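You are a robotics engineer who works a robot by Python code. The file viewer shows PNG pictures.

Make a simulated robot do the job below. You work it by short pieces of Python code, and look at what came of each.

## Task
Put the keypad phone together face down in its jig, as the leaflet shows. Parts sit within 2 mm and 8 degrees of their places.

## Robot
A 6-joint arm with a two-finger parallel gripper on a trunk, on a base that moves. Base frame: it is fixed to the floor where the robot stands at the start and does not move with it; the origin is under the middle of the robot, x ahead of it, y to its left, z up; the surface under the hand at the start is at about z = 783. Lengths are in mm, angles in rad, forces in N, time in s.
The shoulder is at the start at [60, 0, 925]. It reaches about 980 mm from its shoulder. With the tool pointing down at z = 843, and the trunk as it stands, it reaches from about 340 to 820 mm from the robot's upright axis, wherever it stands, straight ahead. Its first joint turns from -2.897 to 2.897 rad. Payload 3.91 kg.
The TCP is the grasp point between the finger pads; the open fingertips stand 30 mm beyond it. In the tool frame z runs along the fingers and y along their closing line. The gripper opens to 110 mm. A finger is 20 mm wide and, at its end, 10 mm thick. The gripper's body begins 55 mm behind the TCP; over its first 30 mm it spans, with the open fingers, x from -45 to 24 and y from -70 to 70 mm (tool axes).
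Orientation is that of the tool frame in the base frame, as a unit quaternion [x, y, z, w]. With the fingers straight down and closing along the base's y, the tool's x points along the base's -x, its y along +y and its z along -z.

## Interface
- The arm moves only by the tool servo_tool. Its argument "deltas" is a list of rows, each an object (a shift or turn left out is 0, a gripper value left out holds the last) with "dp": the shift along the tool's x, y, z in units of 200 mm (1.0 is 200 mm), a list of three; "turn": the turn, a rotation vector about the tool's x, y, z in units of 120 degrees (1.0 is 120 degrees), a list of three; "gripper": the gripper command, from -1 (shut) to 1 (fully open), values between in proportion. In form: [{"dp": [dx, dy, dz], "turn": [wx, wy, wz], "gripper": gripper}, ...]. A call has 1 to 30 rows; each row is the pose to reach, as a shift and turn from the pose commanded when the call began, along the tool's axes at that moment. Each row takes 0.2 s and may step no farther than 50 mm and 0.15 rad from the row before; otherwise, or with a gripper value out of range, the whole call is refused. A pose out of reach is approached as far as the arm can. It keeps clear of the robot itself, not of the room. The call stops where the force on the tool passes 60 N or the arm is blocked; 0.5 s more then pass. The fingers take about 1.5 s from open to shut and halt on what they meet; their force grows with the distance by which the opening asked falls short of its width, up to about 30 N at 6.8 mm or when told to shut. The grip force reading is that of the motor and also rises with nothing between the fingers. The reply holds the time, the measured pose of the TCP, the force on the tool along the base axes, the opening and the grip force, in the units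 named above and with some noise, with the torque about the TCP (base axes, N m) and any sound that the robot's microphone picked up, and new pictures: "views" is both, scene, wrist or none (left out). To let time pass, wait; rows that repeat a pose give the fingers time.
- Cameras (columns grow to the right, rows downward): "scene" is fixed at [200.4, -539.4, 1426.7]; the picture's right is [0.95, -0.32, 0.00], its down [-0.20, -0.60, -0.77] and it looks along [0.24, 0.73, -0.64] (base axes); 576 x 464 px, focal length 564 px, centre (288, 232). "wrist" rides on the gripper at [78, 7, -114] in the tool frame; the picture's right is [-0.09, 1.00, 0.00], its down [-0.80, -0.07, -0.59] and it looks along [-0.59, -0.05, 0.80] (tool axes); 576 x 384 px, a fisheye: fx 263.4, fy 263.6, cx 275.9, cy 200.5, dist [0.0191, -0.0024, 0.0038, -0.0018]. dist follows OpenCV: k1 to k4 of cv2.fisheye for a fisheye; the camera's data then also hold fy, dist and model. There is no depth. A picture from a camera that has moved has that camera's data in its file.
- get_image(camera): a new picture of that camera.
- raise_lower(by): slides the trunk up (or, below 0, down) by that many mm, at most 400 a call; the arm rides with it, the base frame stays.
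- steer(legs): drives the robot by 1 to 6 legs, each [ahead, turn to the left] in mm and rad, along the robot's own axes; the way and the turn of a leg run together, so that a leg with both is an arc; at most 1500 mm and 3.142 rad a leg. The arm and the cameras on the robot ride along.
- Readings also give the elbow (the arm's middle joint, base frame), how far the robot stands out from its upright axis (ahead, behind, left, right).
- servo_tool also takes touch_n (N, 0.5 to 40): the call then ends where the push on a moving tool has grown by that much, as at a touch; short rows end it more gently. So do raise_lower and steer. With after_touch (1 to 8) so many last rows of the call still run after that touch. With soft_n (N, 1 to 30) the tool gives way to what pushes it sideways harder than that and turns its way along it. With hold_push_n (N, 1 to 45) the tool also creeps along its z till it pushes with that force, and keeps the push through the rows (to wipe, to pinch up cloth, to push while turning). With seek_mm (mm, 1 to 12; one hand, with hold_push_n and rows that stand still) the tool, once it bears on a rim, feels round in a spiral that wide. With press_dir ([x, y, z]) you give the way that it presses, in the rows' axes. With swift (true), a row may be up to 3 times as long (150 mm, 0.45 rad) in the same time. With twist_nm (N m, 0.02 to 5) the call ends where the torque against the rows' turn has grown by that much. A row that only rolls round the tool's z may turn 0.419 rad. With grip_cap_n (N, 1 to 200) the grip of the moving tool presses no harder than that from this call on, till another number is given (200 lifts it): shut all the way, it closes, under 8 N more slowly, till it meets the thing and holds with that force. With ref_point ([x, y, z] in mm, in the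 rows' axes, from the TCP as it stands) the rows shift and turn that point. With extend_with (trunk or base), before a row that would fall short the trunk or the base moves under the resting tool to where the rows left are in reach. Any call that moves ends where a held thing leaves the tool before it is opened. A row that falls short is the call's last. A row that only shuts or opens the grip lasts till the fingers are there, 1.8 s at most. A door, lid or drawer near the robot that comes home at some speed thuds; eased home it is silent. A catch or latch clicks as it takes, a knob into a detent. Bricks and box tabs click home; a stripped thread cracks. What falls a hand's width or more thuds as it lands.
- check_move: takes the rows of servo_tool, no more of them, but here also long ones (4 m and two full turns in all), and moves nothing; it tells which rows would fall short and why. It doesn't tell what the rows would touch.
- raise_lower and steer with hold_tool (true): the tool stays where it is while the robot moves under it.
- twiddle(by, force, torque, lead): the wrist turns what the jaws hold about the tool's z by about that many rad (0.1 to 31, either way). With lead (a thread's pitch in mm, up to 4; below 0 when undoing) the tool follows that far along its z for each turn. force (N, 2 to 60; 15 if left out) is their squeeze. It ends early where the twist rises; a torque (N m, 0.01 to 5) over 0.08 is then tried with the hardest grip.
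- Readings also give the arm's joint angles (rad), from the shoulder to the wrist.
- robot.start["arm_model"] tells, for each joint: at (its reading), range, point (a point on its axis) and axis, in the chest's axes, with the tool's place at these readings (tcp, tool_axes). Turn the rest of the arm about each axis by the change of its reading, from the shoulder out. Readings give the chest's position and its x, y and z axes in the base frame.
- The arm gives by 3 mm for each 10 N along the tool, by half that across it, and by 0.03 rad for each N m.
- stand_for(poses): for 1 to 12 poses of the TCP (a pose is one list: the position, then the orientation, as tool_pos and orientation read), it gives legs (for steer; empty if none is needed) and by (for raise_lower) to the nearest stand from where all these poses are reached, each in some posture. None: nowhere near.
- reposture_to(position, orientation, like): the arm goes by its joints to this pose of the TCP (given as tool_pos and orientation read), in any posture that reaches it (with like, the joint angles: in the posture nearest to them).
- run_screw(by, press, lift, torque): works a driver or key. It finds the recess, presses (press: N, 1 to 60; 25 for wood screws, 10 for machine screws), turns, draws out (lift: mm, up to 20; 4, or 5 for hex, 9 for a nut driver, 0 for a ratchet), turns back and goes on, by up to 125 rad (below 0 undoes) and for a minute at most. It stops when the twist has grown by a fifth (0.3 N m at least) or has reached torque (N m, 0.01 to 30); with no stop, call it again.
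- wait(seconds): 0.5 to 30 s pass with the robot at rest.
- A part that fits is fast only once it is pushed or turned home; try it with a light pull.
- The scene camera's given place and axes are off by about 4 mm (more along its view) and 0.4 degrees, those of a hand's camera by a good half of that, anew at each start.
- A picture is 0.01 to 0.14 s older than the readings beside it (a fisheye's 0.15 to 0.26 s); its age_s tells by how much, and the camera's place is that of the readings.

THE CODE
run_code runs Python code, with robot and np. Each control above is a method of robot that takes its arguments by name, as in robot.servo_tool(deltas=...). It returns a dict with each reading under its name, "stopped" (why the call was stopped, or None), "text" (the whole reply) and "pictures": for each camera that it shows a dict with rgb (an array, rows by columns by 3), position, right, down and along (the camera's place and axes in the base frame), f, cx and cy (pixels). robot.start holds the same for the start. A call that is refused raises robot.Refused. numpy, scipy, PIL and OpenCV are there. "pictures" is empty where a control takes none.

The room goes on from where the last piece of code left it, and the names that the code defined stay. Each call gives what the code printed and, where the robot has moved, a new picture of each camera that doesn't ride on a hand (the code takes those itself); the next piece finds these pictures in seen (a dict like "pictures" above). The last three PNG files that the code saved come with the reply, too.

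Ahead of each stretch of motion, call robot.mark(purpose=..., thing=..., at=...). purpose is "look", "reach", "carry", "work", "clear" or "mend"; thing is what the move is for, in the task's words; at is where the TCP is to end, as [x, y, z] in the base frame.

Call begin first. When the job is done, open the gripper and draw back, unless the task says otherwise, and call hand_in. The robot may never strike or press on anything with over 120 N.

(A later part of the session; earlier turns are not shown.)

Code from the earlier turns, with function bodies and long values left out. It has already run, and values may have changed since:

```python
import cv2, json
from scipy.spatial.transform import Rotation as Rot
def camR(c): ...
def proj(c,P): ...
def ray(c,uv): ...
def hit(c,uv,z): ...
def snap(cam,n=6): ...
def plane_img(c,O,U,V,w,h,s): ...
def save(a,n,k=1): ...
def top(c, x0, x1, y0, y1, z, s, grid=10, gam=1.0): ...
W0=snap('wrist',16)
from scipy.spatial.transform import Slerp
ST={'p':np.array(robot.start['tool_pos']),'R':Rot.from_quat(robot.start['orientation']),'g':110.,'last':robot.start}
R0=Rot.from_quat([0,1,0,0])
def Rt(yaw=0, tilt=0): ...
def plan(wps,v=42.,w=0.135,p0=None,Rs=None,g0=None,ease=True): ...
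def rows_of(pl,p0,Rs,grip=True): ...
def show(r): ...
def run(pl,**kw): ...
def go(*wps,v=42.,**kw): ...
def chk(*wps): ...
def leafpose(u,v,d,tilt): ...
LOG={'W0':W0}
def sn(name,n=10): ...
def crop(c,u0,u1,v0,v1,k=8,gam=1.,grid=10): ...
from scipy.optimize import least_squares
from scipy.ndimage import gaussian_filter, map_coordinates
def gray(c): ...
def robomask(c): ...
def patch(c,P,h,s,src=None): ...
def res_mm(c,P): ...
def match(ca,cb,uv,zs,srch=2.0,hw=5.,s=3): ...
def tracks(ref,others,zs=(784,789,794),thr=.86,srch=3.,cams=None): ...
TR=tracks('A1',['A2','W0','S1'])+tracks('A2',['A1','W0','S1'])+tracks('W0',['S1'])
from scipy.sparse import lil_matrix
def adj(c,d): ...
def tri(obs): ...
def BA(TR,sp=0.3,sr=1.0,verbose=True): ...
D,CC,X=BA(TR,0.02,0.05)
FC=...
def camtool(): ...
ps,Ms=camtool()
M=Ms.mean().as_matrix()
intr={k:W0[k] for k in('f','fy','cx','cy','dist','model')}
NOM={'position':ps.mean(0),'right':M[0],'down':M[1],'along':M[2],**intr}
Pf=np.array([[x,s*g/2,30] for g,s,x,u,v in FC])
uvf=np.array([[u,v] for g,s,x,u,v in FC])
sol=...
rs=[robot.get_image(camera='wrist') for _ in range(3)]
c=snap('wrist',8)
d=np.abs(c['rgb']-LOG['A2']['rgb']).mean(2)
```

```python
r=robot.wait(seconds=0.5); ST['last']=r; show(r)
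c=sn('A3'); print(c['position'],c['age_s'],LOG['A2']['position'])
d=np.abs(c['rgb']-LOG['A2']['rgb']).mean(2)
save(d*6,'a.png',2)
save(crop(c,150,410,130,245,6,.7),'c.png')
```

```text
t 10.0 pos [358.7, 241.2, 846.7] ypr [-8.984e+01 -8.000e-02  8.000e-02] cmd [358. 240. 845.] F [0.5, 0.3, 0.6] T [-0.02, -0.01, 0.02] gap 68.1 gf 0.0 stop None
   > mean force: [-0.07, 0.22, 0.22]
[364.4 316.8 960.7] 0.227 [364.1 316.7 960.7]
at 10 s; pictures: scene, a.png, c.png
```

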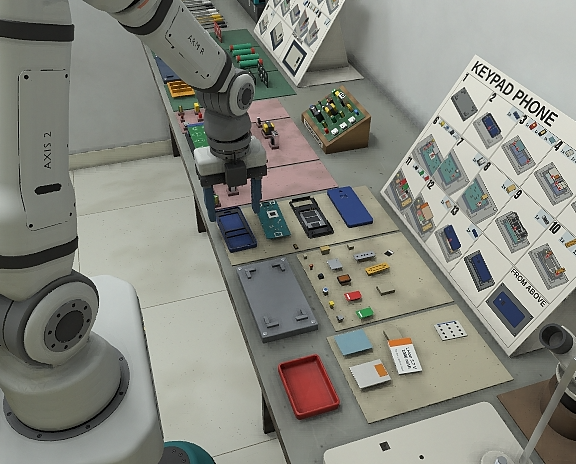

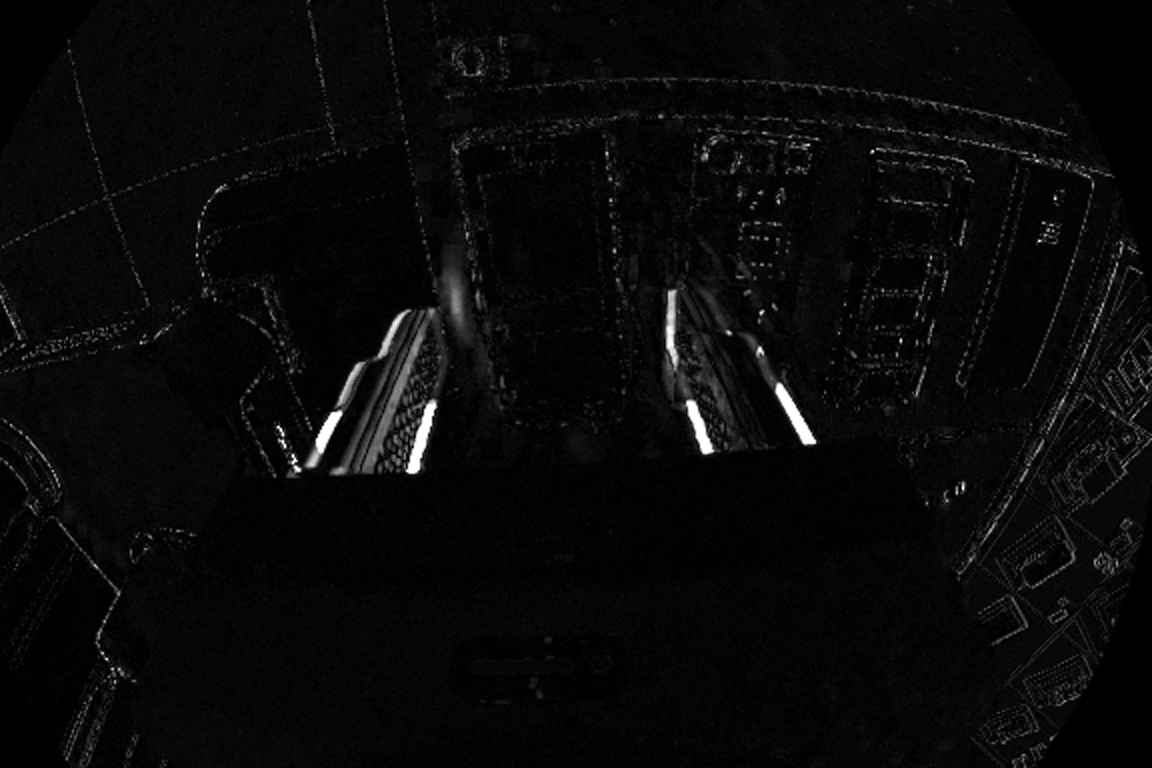

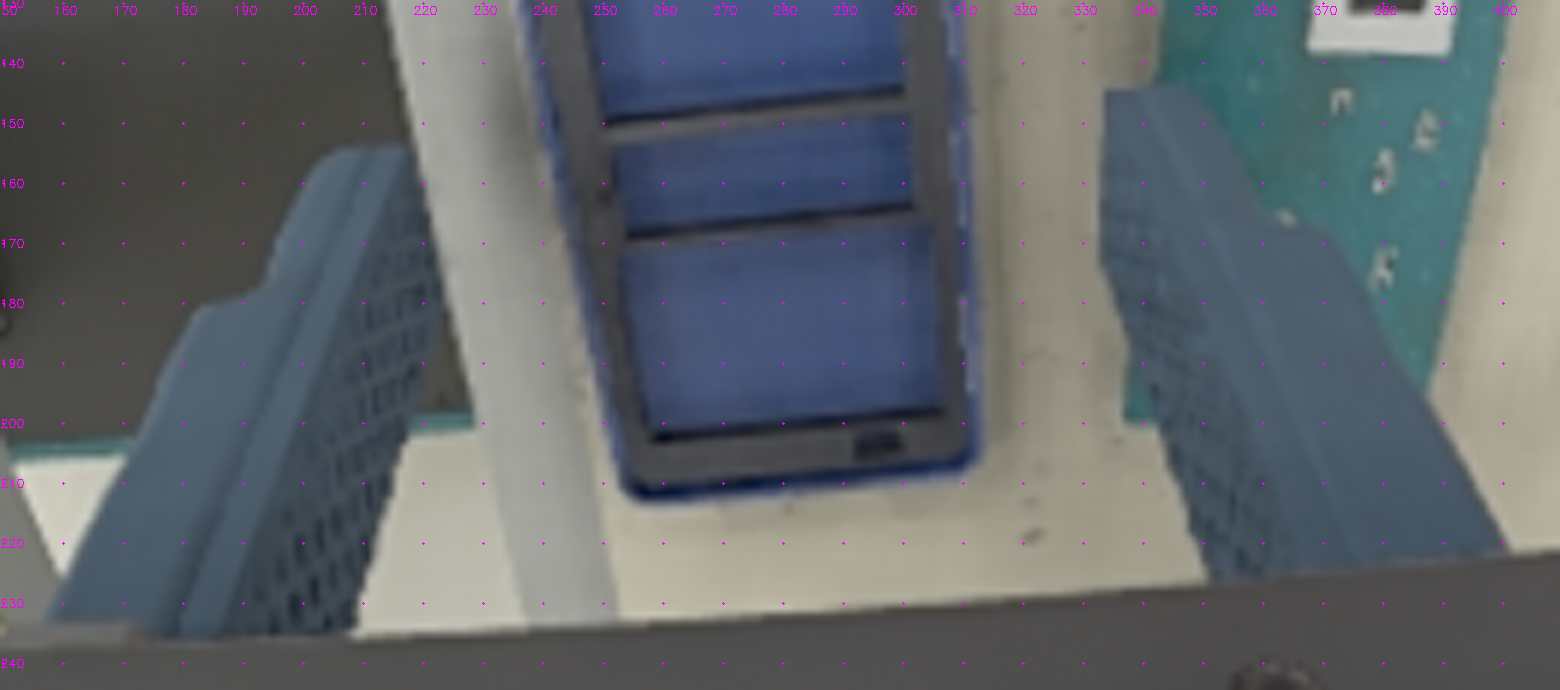

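```python
FC=[(68.1,-1,10,218.2,153.8),(68.1,-1,-10,224.3,179),(68.1,1,10,333.5,144.5),(68.1,1,-10,332.7,172.8),
(109.9,-1,10,186.5,157.8),(109.9,-1,-10,192.5,183.7),(109.9,1,10,367,143.7),(109.9,1,-10,364.7,171.5)]
Pf=np.array([[x,s*g/2,30] for g,s,x,u,v in FC]);uvf=np.array([[u,v] for g,s,x,u,v in FC])
def ff(p): return np.r_[(proj(adj(NOM,p[:6]),Pf+np.c_[np.sign(Pf[:,0])*p[6],np.sign(Pf[:,1])*p[7],0*Pf[:,0]])-uvf).ravel()/.4,p[:6]/[2,2,2,4,4,4],p[6]/.5,p[7]/1.5]
sol=least_squares(ff,np.zeros(8));print(sol.x.round(2),(sol.fun[:16]*.4).round(2),adj(NOM,sol.x[:6])['position'])
import inspect
src=inspect.getsource(match) if False else None
def match(ca,cb,uv,zs,srch=2.0,hw=5.,s=3):
    best=None
    for z in zs:
        P=hit(ca,uv,z); q=proj(cb,P)
        if not(4<q[0]<cb['rgb'].shape[1]-4 and 4<q[1]<cb['rgb'].shape[0]-4): continue
        ra,rb=res_mm(ca,P),res_mm(cb,P); h=int(max(hw,3.0*max(ra,rb))*s); m=int(srch*s)
        if max(ra,rb)>3.6: continue
        if patch(cb,P,h+m,s,cb['mask']).min()==0 or patch(ca,P,h,s,ca['mask']).min()==0: continue
        A=patch(ca,P,h,s);B=patch(cb,P,h+m,s)
        sg=0.45*np.sqrt(abs(ra**2-rb**2))*s
        if ra<rb:A=gaussian_filter(A,sg)
        else:B=gaussian_filter(B,sg)
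        A=A-gaussian_filter(A,3*s,mode='nearest');B=B-gaussian_filter(B,3*s,mode='nearest')
        N=cv2.matchTemplate(B,A,cv2.TM_CCOEFF_NORMED); i,j=np.unravel_index(N.argmax(),N.shape)
        if i in(0,2*m) or j in(0,2*m): continue
        H=np.array([[N[i+1,j]+N[i-1,j]-2*N[i,j],(N[i+1,j+1]+N[i-1,j-1]-N[i+1,j-1]-N[i-1,j+1])/4],[0,N[i,j+1]+N[i,j-1]-2*N[i,j]]]);H[1,0]=H[0,1]
        ev=np.linalg.eigvalsh(-H)
        if ev[0]<0.18*ev[1] or ev[0]<=0: continue
        d=-np.linalg.solve(H,[(N[i+1,j]-N[i-1,j])/2,(N[i,j+1]-N[i,j-1])/2])
        if best is None or N[i,j]>best[0]: best=(N[i,j],proj(cb,P+np.array([(i+d[0]-m)/s,(j+d[1]-m)/s,0])),z)
    return best
LOG['A3']['mask']=robomask(LOG['A3'])
TR=tracks('A1',['A3','W0','S1'],thr=.82)+tracks('A3',['A1','W0','S1'],thr=.82)+tracks('W0',['S1'],thr=.82)
D,CC,X=BA(TR,1.0,2.0)
print(np.sort(X[:,2]).round(1))
save(np.vstack([top(CC[k],320,425,-40,310,795,4.5,10,.7) for k in('W0','A1','S1')]),'a.png')
```

```text
[ 0.09 -0.54  3.38  0.62  0.86 -2.72 -0.46  0.59] [-0.11 -0.   -0.38  1.4   0.07  0.52  0.03 -0.17 -0.39 -0.45  0.97 -0.66
  0.11 -0.04 -0.27 -0.65] [  75.63791575    6.07479951 -111.39956042]
mount [-0.27  1.23  0.74 -0.24  2.62 -1.75] sd [1.13 1.68 1.97 2.24 2.4  2.69] median px 0.064
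A1 78 [ 0.24  0.32  1.27 -0.28  0.61  0.13]
A3 81 [-0.37 -0.04 -0.49  0.03 -1.43  0.62]
S1 41 [-2.23 -1.45  2.77 -0.19  1.61 -5.63]
W0 98 [ 0.09 -0.08 -0.66  0.19  1.48 -1.19]
[783.2 784.5 785.3 785.3 785.3 785.4 785.5 785.5 785.5 785.5 785.6 785.7
 785.7 785.7 785.8 785.8 785.8 786.  786.  786.1 786.2 786.3 786.3 786.5
 786.8 787.1 787.1 787.3 787.4 787.4 787.4 787.4 787.4 787.4 787.5 787.5
 787.5 787.5 787.5 787.5 787.6 787.7 787.7 787.7 787.7 787.7 787.9 788.1
 788.1 788.1 788.1 788.3 789.2 789.3 789.7 789.7 789.7 790.1 790.3 790.7
 790.9 791.5 791.5 791.9 792.1 792.5 792.8 793.  793.  793.2 793.2 793.3
 793.8 793.9 794.  794.2 794.3 794.3 794.4 794.4 794.5 794.5 794.6 794.6
 794.6 794.6 794.6 794.6 794.6 794.6 794.6 794.6 794.7 794.7 794.7 794.7
 794.7 794.7 794.7 794.7 794.7 794.9 794.9 794.9 794.9 794.9 794.9 795.
 795.  795.1 795.1 795.3 795.4 795.4 795.8 796.4 796.5 796.6]
at 10 s; pictures: a.png
```

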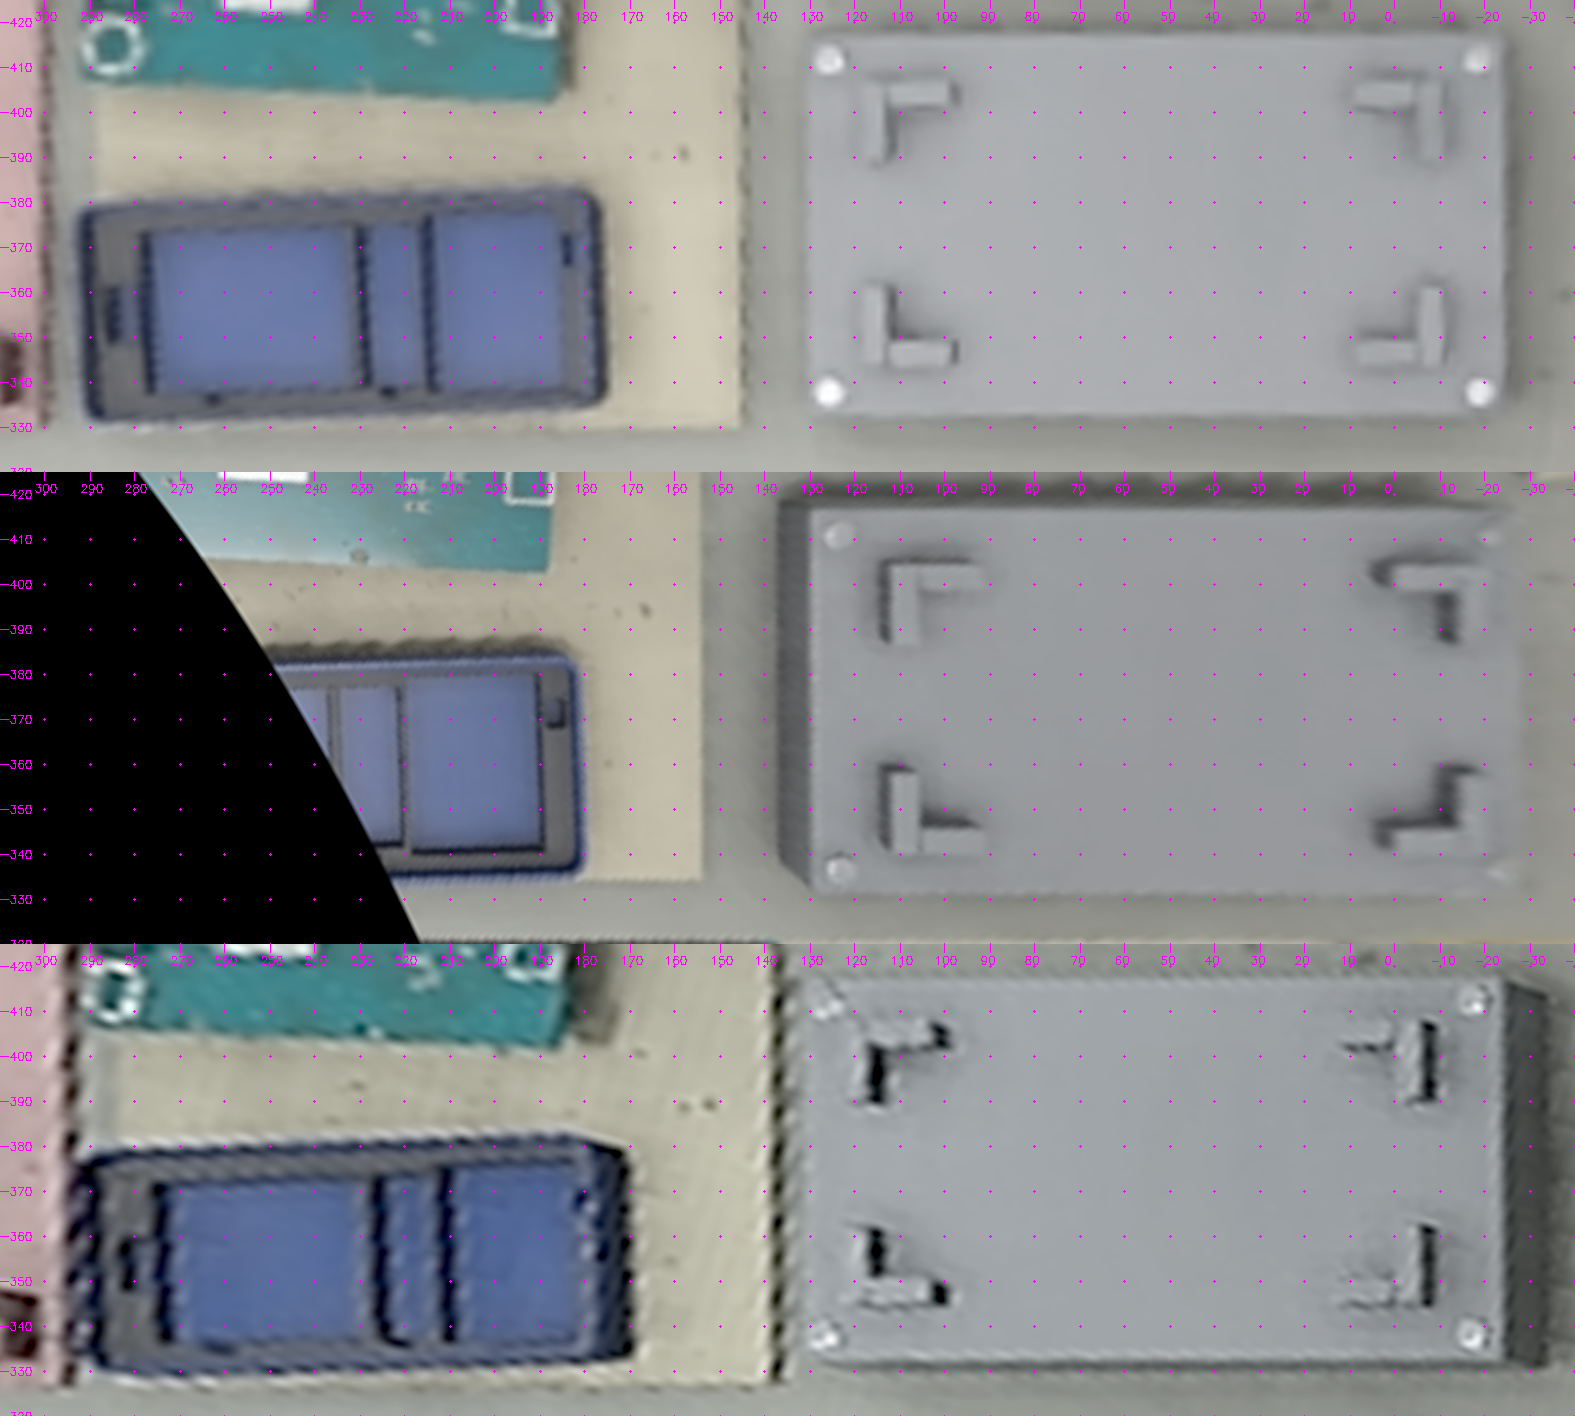

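```python
TC=adj(NOM,sol.x[:6])
def toolpose(c):
    R=camR(c).T@camR(TC); return np.asarray(c['position'])-R@TC['position'],Rot.from_matrix(R)
def ypr(R): return (R*R0.inv()).as_euler('ZYX',degrees=True)
def rect(cx,cy,w,l,ang,z):
    # w across (x at ang 0), l along (y at ang 0)
    a=np.radians(ang); ex=np.array([np.cos(a),np.sin(a)]);ey=np.array([-np.sin(a),np.cos(a)])
    return np.array([[*(np.array([cx,cy])+ex*sx*w/2+ey*sy*l/2),z] for sx,sy in((1,1),(-1,1),(-1,-1),(1,-1))])
def fitrect(cs,p0,pol=0,free=(0,1,2,3,4),sides=(0,1,2,3),rng=1.5,chan=None,frac=.8,verbose=True,n=24,usemask=False):
    # p=(cx,cy,w,l,ang,z); edge fit; pol +1: brighter inside, -1: darker inside, 0: colour change
    p=np.array(p0,float); cs=cs if isinstance(cs,list) else [cs]; free=list(free)
    for it in range(3):
        obs=[]
        Q=rect(*p)
        for c in cs:
            img=c['rgb'] if chan is None else (c['rgb']@np.array(chan,float))[...,None]
            for s in sides:
                a,b=Q[s],Q[(s+1)%4]; e=(b-a)/np.linalg.norm(b-a); nrm=np.array([e[1],-e[0],0])
                for t in np.linspace(.5-frac/2,.5+frac/2,n):
                    rr=rng if it==0 else min(rng,1.0); ds=np.arange(-rr-.5,rr+.51,.1); P=a+(b-a)*t+ds[:,None]*nrm
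                    uv=proj(c,P)
                    if uv.min()<1 or uv[:,0].max()>img.shape[1]-2 or uv[:,1].max()>img.shape[0]-2: continue
                    if usemask and c['mask'][int(uv[len(uv)//2,1]),int(uv[len(uv)//2,0])]==0: continue
                    v=np.stack([map_coordinates(img[...,k],[uv[:,1],uv[:,0]],order=1) for k in range(img.shape[2])],-1)
                    g=gaussian_filter(v,(2.5,0),order=(1,0),mode='nearest'); g=np.linalg.norm(g,axis=1) if pol==0 else -pol*g.mean(1)
                    i=5+g[5:-5].argmax()
                    if g[i]<0.25 or i in(5,len(g)-6): continue
                    obs.append((c,s,uv[i],g[i]))
        def f(q):
            pp=p.copy();pp[free]=q;Q=rect(*pp);r=[]
            for c,s,uv,g in obs:
                a,b=Q[s],Q[(s+1)%4]; e=(b-a)/np.linalg.norm(b-a); r.append((hit(c,uv,pp[5])-a)@np.array([e[1],-e[0],0]))
            return np.r_[r,(q-np.array(p0,float)[free])*.02]
        so=least_squares(f,p[free],loss='soft_l1',f_scale=.12); p[free]=so.x
    if verbose:
        r=so.fun[:len(obs)];ss=np.array([o[1] for o in obs])
        print('rect',p.round(2),'n',[int((ss==s).sum()) for s in sides],'res',[float(np.median(r[ss==s]).round(2)) if (ss==s).any() else None for s in sides],'mad',np.median(abs(r)).round(2))
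    return p
def view(c,cx,cy,z,hx=20,hy=20,s=16,rects=(),gam=.7,grid=5):
    x0,x1,y0,y1=cx-hx,cx+hx,cy-hy,cy+hy
    im=top(c,x0,x1,y0,y1,z,s,grid,gam)
    for p in rects:
        Q=hit(c,proj(c,rect(*p)),z); pts=np.c_[(y1-Q[:,1])*s-.5,(x1-Q[:,0])*s-.5]
        cv2.polylines(im,[np.round(pts*16).astype(np.int32)],True,(0,255,0),1,cv2.LINE_AA,4)
    return im
p,R=toolpose(CC['A3']); print(p,ypr(R))
pk=fitrect([CC['A3'],CC['A1'],CC['W0']],(357.6,205,40,30,1.8,790),pol=1,free=(0,1,2,3,4,5),chan=(-1,0,1))
sh=fitrect([CC['A3']],(357.2,237.5,50,116,1.8,793),pol=1,chan=(-1,0,1))
save(view(CC['A3'],357,237,793,32,66,12,[sh,pk]),'a.png')
save(view(CC['A1'],357,237,793,32,66,12,[sh,pk]),'b.png')
```

```text
[357.80591192 239.83053881 849.97958608] [-90.02272867  -0.14648931   0.12287365]
rect [357.98 203.28  39.22  28.57   1.62 788.79] n [55, 72, 72, 72] res [0.02, -0.01, -0.02, 0.02] mad 0.32
rect [356.76 236.94  50.36 115.61   1.85 793.  ] n [24, 24, 24, 24] res [0.0, -0.0, 0.04, -0.0] mad 0.1
at 10 s; pictures: a.png, b.png
```

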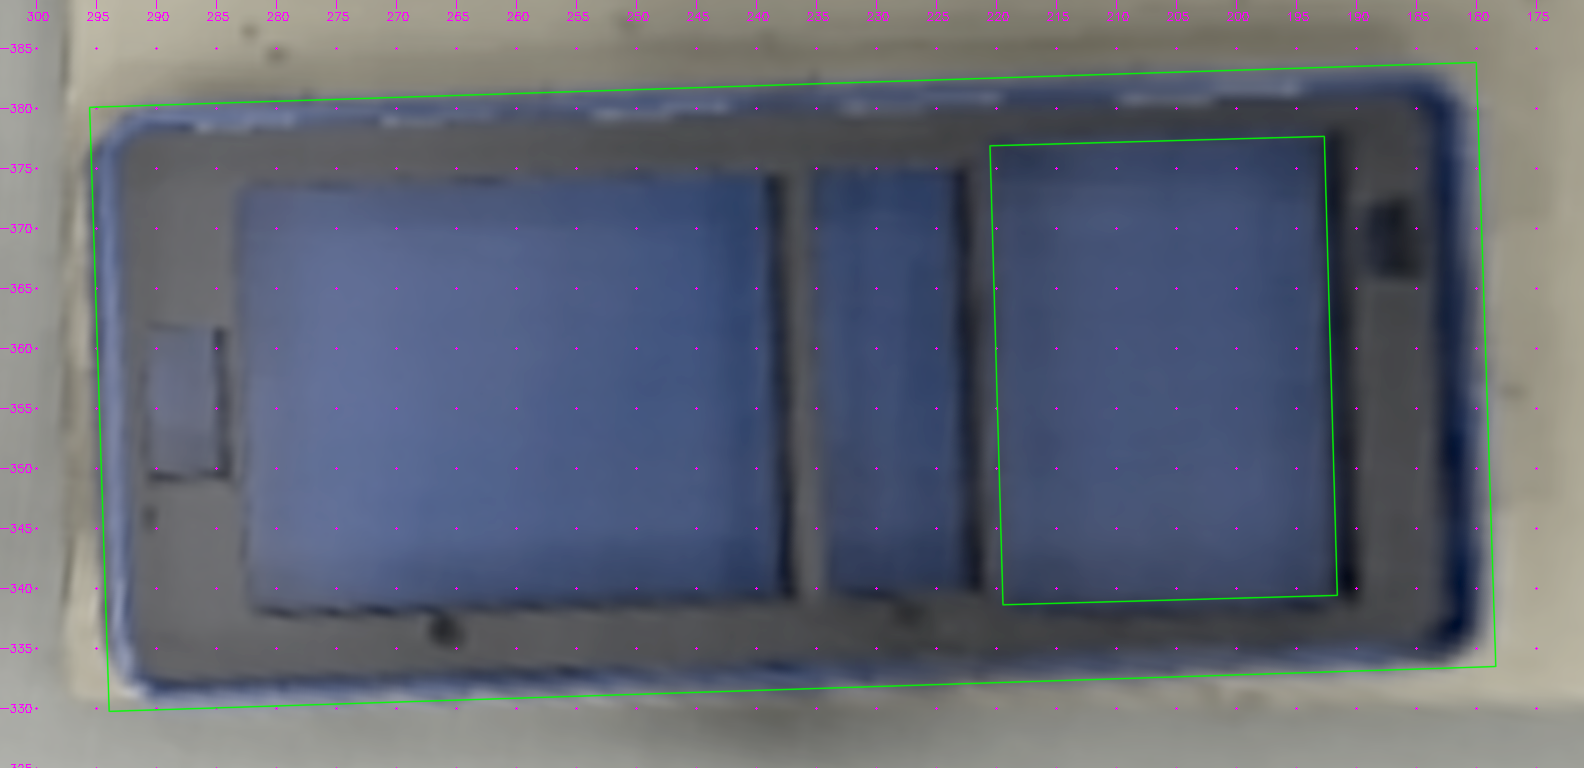

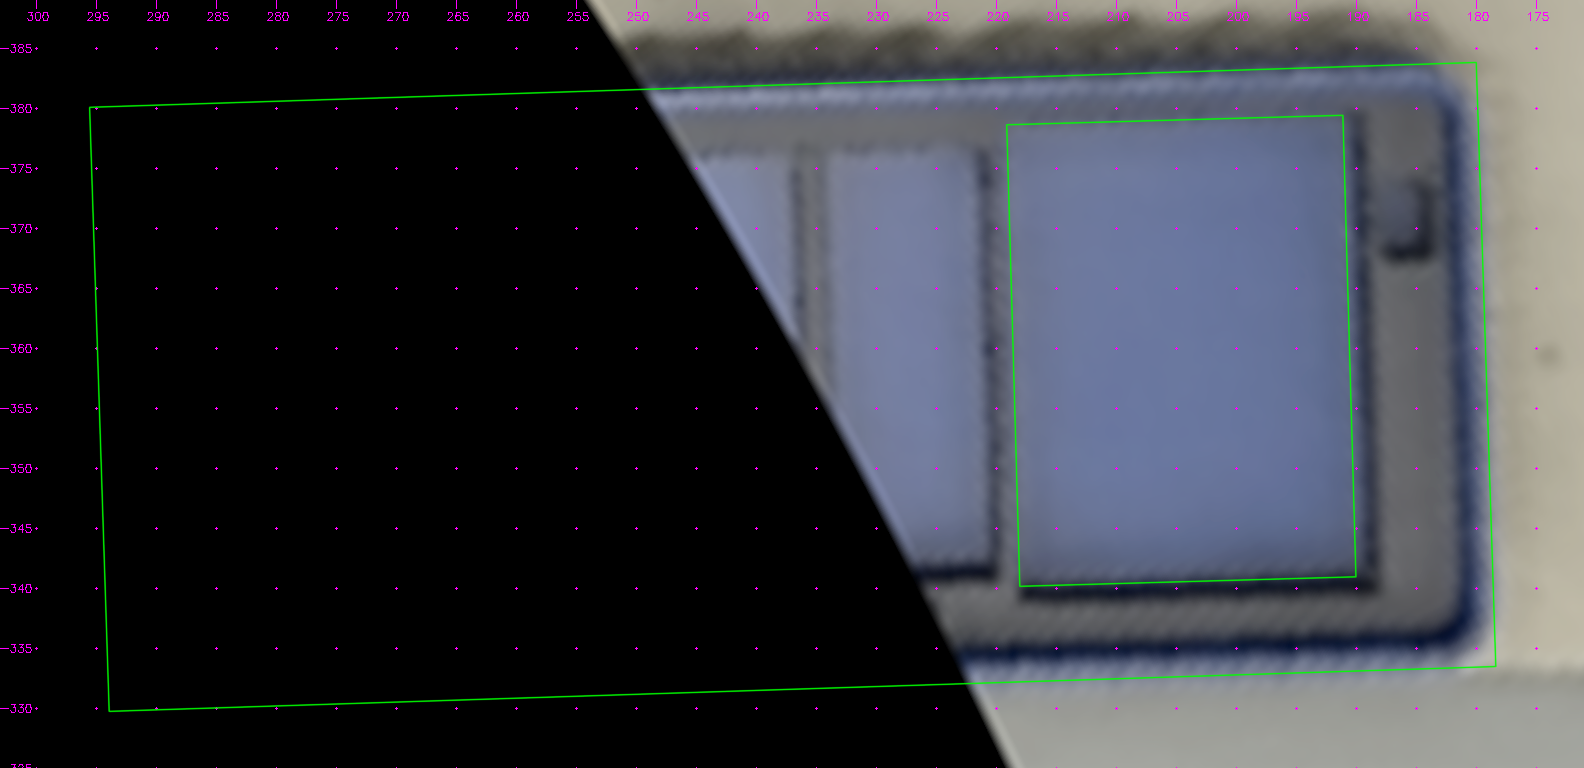

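```python
def plan(wps,v=42.,w=0.135,ease=True):
    P=[ST['p']];RR=[ST['R']];G=[ST['g']]
    for wp in wps:
        P.append(np.array(wp[0],float)); RR.append(wp[1] if len(wp)>1 and wp[1] is not None else RR[-1]); G.append(wp[2] if len(wp)>2 and wp[2] is not None else G[-1])
    out=[]
    for i in range(1,len(P)):
        L=np.linalg.norm(P[i]-P[i-1]); a=(RR[i-1].inv()*RR[i]).magnitude()
        vv=wps[i-1][3] if len(wps[i-1])>3 else v
        n=max(1,int(np.ceil(max(L/vv,a/w)-1e-6)))
        ts=list(np.arange(1,n+1)/n)
        if ease and i==len(P)-1 and L/n>10: ts=ts[:-1]+[1-0.3/n,1.0]
        sl=Slerp([0,1],Rot.concatenate([RR[i-1],RR[i]]))
        for t in ts: out.append((P[i-1]+(P[i]-P[i-1])*t,sl(t),G[i]))
    return out
HIST=[]
def sn(name,n=10,wait=True):
    if wait:
        r=robot.wait(seconds=0.5); ST['last']=r
        print('  mean F',r.get('mean force'),'pos',r['tool_pos'],'gap',r['finger_gap'],'gf',r['grip_force'])
    c=snap('wrist',n); c['gap']=ST['last']['finger_gap']; c['tp']=np.array(ST['last']['tool_pos']); c['tq']=np.array(ST['last']['orientation'])
    c['cmd']=(ST['p'].copy(),ST['R']); c['mask']=robomask(c); LOG[name]=c; return c
robot.mark(purpose='reach',thing='front shell',at=[357,237,816])
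go(([357,237,820],Rt(-88.15),None,14))
r=go(([357,237,808],None,None,0.8),touch_n=2)
c=sn('A4')
save(c['rgb'][::-1,::-1],'a.png',2)
```

```text
t 11.1 pos [357.7, 236.5, 821.2] ypr [-88.38  -0.16   0.16] cmd [357. 237. 820.] F [-0.2, 0.0, 0.0] T [-0.03, -0.04, 0.0] gap 68.1 gf 0.1 stop None
   > joints allow a turn about the tool's z of: [0.698, -5.236]
t 14.0 pos [359.2, 237.5, 812.4] ypr [-88.38  -0.16   0.16] cmd [359.2 237.5 812.4] F [-1.3, 0.2, 0.5] T [0.02, -0.01, -0.05] gap 68.1 gf 0.0 stop stopped in row 12: the force on the tool changed by as much as was asked; the commanded pose now lies on the row's line, as far along as the tool got
   > joints allow a turn about the tool's z of: [0.698, -5.236]
   > stopped in row 12: the force on the tool changed by as much as was asked; the commanded pose now lies on the row's line, as far along as the tool got
  mean F [-0.43, -0.16, 0.9] pos [359.2, 237.5, 812.4] gap 68.1 gf 0.1
at 14 s; pictures: scene, a.png
```

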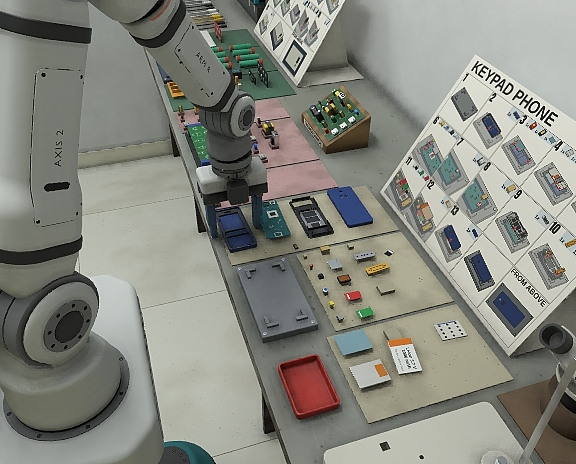

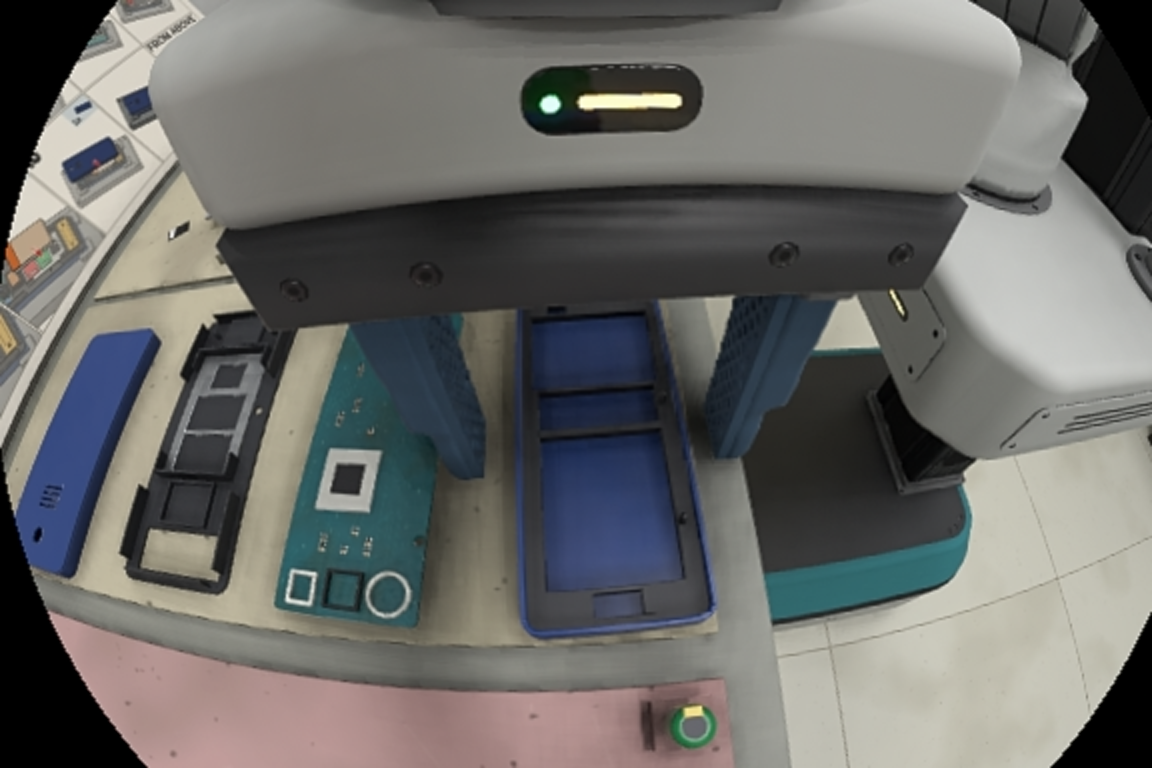

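```python
def run(pl,**kw):
    while pl:
        ch,pl=pl[:30],pl[30:]
        r=robot.servo_tool(deltas=rows_of(ch,ST['p'],ST['R']),**kw)
        ST['last']=r
        if r['stopped'] or 'hold_push_n' in kw or 'soft_n' in kw:
            tp=np.array(r['tool_pos']); pts=[ST['p']]+[q[0] for q in ch]; best=None
            for i in range(len(ch)):
                a,b=pts[i],pts[i+1]; t=np.clip((tp-a)@(b-a)/max((b-a)@(b-a),1e-9),0,1); q=a+t*(b-a); d=np.linalg.norm(q-tp)
                if best is None or d<best[0]: best=(d,q,ch[i][1],ch[i][2])
            ST['p'],ST['R'],ST['g']=best[1:]
            if 'hold_push_n' in kw: ST['p']=np.r_[ST['p'][:2],tp[2]]; ST['g']=ch[-1][2]
            break
        ST['p'],ST['R'],ST['g']=ch[-1]
    show(r); return r
def show(r):
    R=Rot.from_quat(r['orientation'])
    print('t',r['time'],'pos',r['tool_pos'],'ypr',ypr(R).round(2).tolist(),'cmd',ST['p'].round(1),'F',r['force'],'T',r['torque'],'gap',r['finger_gap'],'gf',r['grip_force'])
    known=('time','tool_pos','orientation','force:','torque','finger_gap','grip_force','joint','elbow','trunk','robot x','stands out','chest')
    for l in r['text'].split('\n'):
        if l.strip() and not l.startswith(known): print('   >',l[:260])
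ST['p']=np.array([357,237,812.4]);ST['R']=Rt(-88.15)
def calcams(): 
    d={k:adj(LOG[k],D) for k in LOG if k[0]!='S'}; d.update(CC); return d
TR+=tracks('A4',['A3','A1','W0'],thr=.84,cams=calcams())
D,CC,X=BA(TR,1.0,2.0)
def matz(X):
    m=X[(X[:,2]<787)&(X[:,2]>783)]; return m
print(matz(X).round(1))
for k in('A3','A4'):
    p,R=toolpose(CC[k]); print(k,p.round(2),ypr(R).round(2),LOG[k]['tp'],LOG[k]['position'])
```

```text
mount [-0.36  1.46  0.8  -0.84  2.61 -1.82] sd [1.04 1.62 1.95 2.07 2.31 2.6 ] median px 0.067
A1 102 [ 0.16  0.57  1.07 -0.36  0.87  0.29]
A3 154 [-0.11  0.19 -0.61  0.08 -0.54  1.57]
A4 76 [-0.26 -0.45  0.36 -0.16 -1.31 -1.  ]
S1 41 [-2.13 -1.51  3.42  0.13  1.83 -6.34]
W0 125 [ 0.15 -0.07 -0.69  0.23  1.63 -1.32]
[[480.7 220.3 786.8]
 [516.2 269.5 786.4]
 [479.4 283.1 786.7]
 [516.7 282.2 786.5]
 [480.3 270.  786.5]
 [441.7 140.1 786.5]
 [508.9 295.2 786.1]
 [430.   41.8 784. ]
 [463.7 228.9 786.1]
 [391.5 168.3 785.9]
 [539.1 201.8 786.4]
 [515.6 269.8 786.5]
 [515.2 282.3 786.3]
 [556.7 181.1 786.5]
 [511.  266.1 786.5]
 [391.4 161.7 786. ]
 [394.2 257.  786.1]
 [462.7 229.7 786.2]
 [473.5 326.5 785.2]
 [482.4 279.7 786.7]
 [446.  156.3 787. ]
 [515.2 270.1 786.3]
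 [515.7 282.  785.8]
 [479.6 220.4 786.8]
 [349.3 313.3 784.7]
 [520.6 286.7 786.9]
 [555.2 182.  786.3]
 [477.3 286.5 786.4]
 [349.1 283.1 786.1]
 [463.3 229.3 785.9]]
A3 [358.06 239.42 850.35] [-90.03  -0.18   0.19] [358.7 241.2 846.7] [364.4 316.8 960.7]
A4 [357.77 236.28 816.95] [-88.53  -0.15   0.21] [359.2 237.5 812.4] [362.2 313.8 928.5]
at 14 s; pictures: none, as the robot has not moved
```

```python
import scipy.sparse as sps, scipy.sparse.linalg as spl
from scipy.optimize._numdiff import approx_derivative,group_columns
ZM=785.
def ismat(t):
    for k in t:
        if k[0]=='S': continue
        u,v=np.round(t[k]).astype(int); a=LOG[k]['rgb'][max(v-5,0):v+6,max(u-5,0):u+6].reshape(-1,3)
        s=a/a.sum(1,keepdims=True); ok=(abs(s[:,0]-.358)<.018)&(abs(s[:,2]-.295)<.022)&(a.mean(1)>0.55*np.median(a.mean(1)))&(a.mean(1)>70)
        if ok.mean()<.93: return False
    return True
def BA(TR,sp=1.0,sr=2.0,verbose=True):
    names=sorted({k for t in TR for k in t}); n=len(names)
    idx={k:np.array([i for i,t in enumerate(TR) if k in t]) for k in names}
    uvs={k:np.array([TR[i][k] for i in idx[k]]) for k in names}
    C0=calcams(); X0=np.array([tri([(C0[k],t[k]) for k in t]) for t in TR])
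    mi=np.array([i for i,t in enumerate(TR) if abs(X0[i,2]-ZM-.4)<1.8 and ismat(t)])
    def cams(x): return {k:adj(LOG[k],(x[:6] if k[0]!='S' else 0)+x[6+6*i:12+6*i]) for i,k in enumerate(names)}
    npar=6+6*n
    def f(x):
        C=cams(x);X=x[npar:].reshape(-1,3); r=[((proj(C[k],X[idx[k]])-uvs[k])/(0.2 if k[0]!='S' else .35)).ravel() for k in names]
        r.append(x[:6]/np.array([2.5]*3+[4]*3))
        for i,k in enumerate(names): r.append(x[6+6*i:12+6*i]/(np.array([sp]*3+[sr]*3) if k[0]!='S' else np.array([5]*3+[8]*3)))
        r.append((X[mi,2]-ZM)/.15)
        return np.concatenate(r)
    x0=np.r_[np.zeros(npar),X0.ravel()]; m=len(f(x0)); rr=[];cc=[]; row=0
    for i,k in enumerate(names):
        for j in idx[k]:
            cols=list(range(6))+list(range(6+6*i,12+6*i))+list(range(npar+3*j,npar+3*j+3))
            rr+=[row]*15+[row+1]*15; cc+=cols*2; row+=2
    rr+=list(range(row,m)); cc+=list(range(npar))+list(npar+3*mi+2)
    Sp=sps.csr_matrix((np.ones(len(rr)),(rr,cc)),shape=(m,len(x0))); grp=group_columns(Sp); x=x0
    for it in range(12):
        r=f(x); J=approx_derivative(f,x,method='2-point',abs_step=1e-4,sparsity=(Sp,grp))
        w=np.ones(m); e=np.repeat(np.linalg.norm(r[:row].reshape(-1,2),axis=1),2); w[:row]=1/(1+(e/(1.2 if it>3 else 6))**2)
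        if it>3: w[row+npar:]=1/(1+(r[row+npar:]/1.5)**2)
        H=(J.T@sps.diags(w)@J+1e-6*sps.eye(len(x))).tocsc(); x=x-spl.spsolve(H,J.T@(w*r))
    if verbose:
        print('mount',x[:6].round(2),'median px',(np.median(e)*.2).round(3),'mat pts',len(mi),'tracks',len(TR))
        for i,k in enumerate(names):
            if verbose is True or k in verbose: print(' ',k,len(idx[k]),x[6+6*i:12+6*i].round(2))
    return x[:6],cams(x),x[npar:].reshape(-1,3)
D,CC,X=BA(TR)
hc=CC['A4']['position'][2]-ZM; print('camera over tips',hc)
def ff(p): 
    c=adj(NOM,p[:6])
    return np.r_[(proj(c,Pf+np.c_[np.sign(Pf[:,0])*p[6],np.sign(Pf[:,1])*p[7],0*Pf[:,0]])-uvf).ravel()/.4,p[:3]/2.5,(p[3:6]-D[3:])/2,p[6]/.5,p[7]/1.5,(30-c['position'][2]-hc)/.2]
sol=least_squares(ff,np.zeros(8));TC=adj(NOM,sol.x[:6]);print(sol.x.round(2),(sol.fun[:16]*.4).round(2),TC['position'])
for k in('W0','A1','A3','A4'):
    p,R=toolpose(CC[k]); print(k,p.round(2),ypr(R).round(2),LOG[k]['tp'])
sh=fitrect([CC['A3'],CC['A4']],(356.8,237,50,116,1.8,792),pol=1,chan=(-1,0,1),usemask=True)
```

```text
mount [-0.22  0.87  1.54 -0.91  2.14 -1.91] median px 0.062 mat pts 7 tracks 194
  A1 102 [ 0.16  0.54  1.13 -0.52  0.89  0.34]
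  A3 154 [-0.11  0.14 -0.57  0.07 -0.58  1.46]
  A4 76 [-0.28 -0.48  0.41 -0.1  -1.32 -1.09]
  S1 41 [-1.42 -1.02  2.69 -0.23  1.15 -4.99]
  W0 125 [ 0.19 -0.07 -0.72  0.32  1.55 -1.18]
camera over tips 142.17081141340714
[-0.16 -0.57  2.45 -0.41  2.27 -2.52 -0.4   0.84] [-0.18 -0.01 -0.46  1.39  0.19  0.52  0.12 -0.19 -0.31 -0.48  1.05 -0.68
  0.02 -0.03 -0.39 -0.65] [  76.23126089    5.87415246 -112.12845395]
W0 [ 428.52   -4.69 1053.64] [-0.04 -0.03 -0.02] [ 427.8   -4.8 1051.3]
A1 [502.13 211.18 897.12] [-4.492e+01 -4.000e-01 -4.000e-02] [501.4 212.2 895.5]
A3 [358.15 238.99 848.55] [-9.008e+01 -1.200e-01  9.000e-02] [358.7 241.2 846.7]
A4 [357.86 235.85 815.15] [-88.57  -0.09   0.11] [359.2 237.5 812.4]
rect [357.06 236.31  50.5  115.91   1.82 792.  ] n [48, 48, 24, 48] res [0.0, -0.02, 0.05, 0.01] mad 0.1
at 14 s; pictures: none, as the robot has not moved
```

```python
def rel(dp,dyaw=0): return ST['p']+np.array(dp,float), Rot.from_euler('z',dyaw,degrees=True)*ST['R']
def hold(g,n=1): return [(ST['p'],ST['R'],g)]*n
p,R=rel([-0.8,0.4,2.0],0.35)
r=run([(p,R,68),(p,R,0)],grip_cap_n=15)
c=sn('A5',6)
save(c['rgb'][::-1,::-1],'a.png',2)
```

```text
t 16.1 pos [357.3, 237.4, 814.3] ypr [-87.89, -0.17, 0.16] cmd [356.2 237.4 814.4] F [-0.1, -0.2, 0.8] T [-0.03, 0.0, 0.03] gap 49.2 gf 13.3
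  mean F [-0.16, 0.0, 0.81] pos [357.3, 237.4, 814.3] gap 49.1 gf 13.1
at 17 s; pictures: scene, a.png
```

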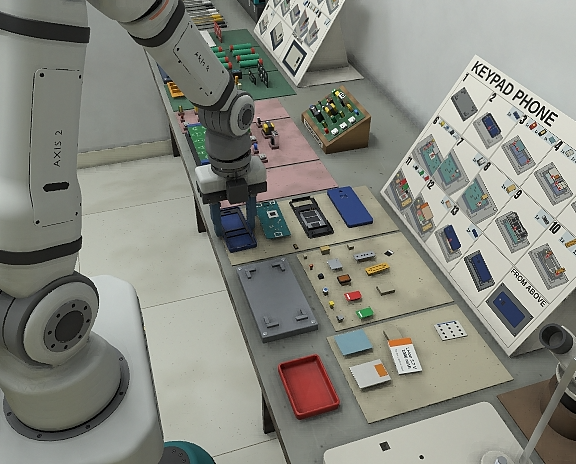

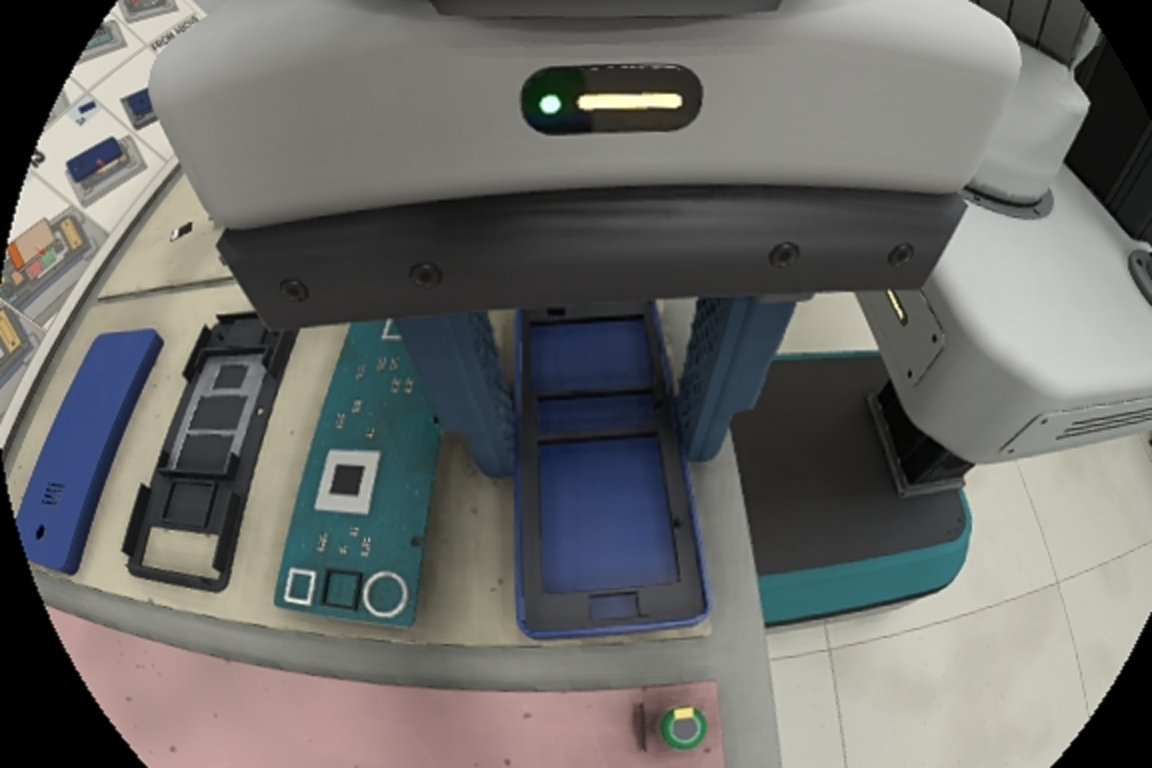

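```python
def heldbox(lx,wy,z0=20,z1=34): return [[x,y,z] for x in(-lx/2-3,lx/2+3) for y in(-wy/2-3,wy/2+3) for z in(z0,z1)]
def sn(name,n=10,wait=True,held=None):
    if wait:
        r=robot.wait(seconds=0.5); ST['last']=r
        print('  mean F',r.get('mean force'),'pos',r['tool_pos'],'gap',r['finger_gap'],'gf',r['grip_force'],[l for l in r['text'].split('\n') if 'sound' in l or 'heard' in l])
    c=snap('wrist',n); c['gap']=ST['last']['finger_gap']; c['tp']=np.array(ST['last']['tool_pos']); c['tq']=np.array(ST['last']['orientation'])
    if held is not None: c['held']=heldbox(*held)
    c['cmd']=(ST['p'].copy(),ST['R']); c['mask']=robomask(c); LOG[name]=c; return c
robot.mark(purpose='carry',thing='front shell',at=[375,53,824])
go(([357,236,835],None,None,12),([362,205,856],Rt(-89),None,35),([371,120,858],Rt(-90),None,35))
c=sn('B1',held=(116,50))
save(c['rgb'][::-1,::-1],'a.png',2)
go(([374.5,54,835],Rt(-90)),v=25)
c=sn('B2',held=(116,50))
save(c['rgb'][::-1,::-1],'b.png',2)
```

```text
t 18.6 pos [370.1, 119.9, 857.5] ypr [-90.08, 0.24, -0.08] cmd [371. 120. 858.] F [0.2, 0.0, 0.7] T [-0.01, 0.0, -0.01] gap 49.1 gf 12.8
  mean F [0.25, -0.17, -0.02] pos [370.3, 120.3, 857.7] gap 49.1 gf 13.1 []
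t 20.4 pos [375.8, 54.4, 835.0] ypr [-90.08, 0.24, -0.08] cmd [374.5  54.  835. ] F [0.0, 0.0, -0.3] T [-0.02, 0.01, 0.0] gap 49.1 gf 13.3
  mean F [0.31, -0.01, -0.15] pos [374.8, 53.7, 835.9] gap 49.1 gf 13.2 []
at 21 s; pictures: scene, a.png, b.png
```

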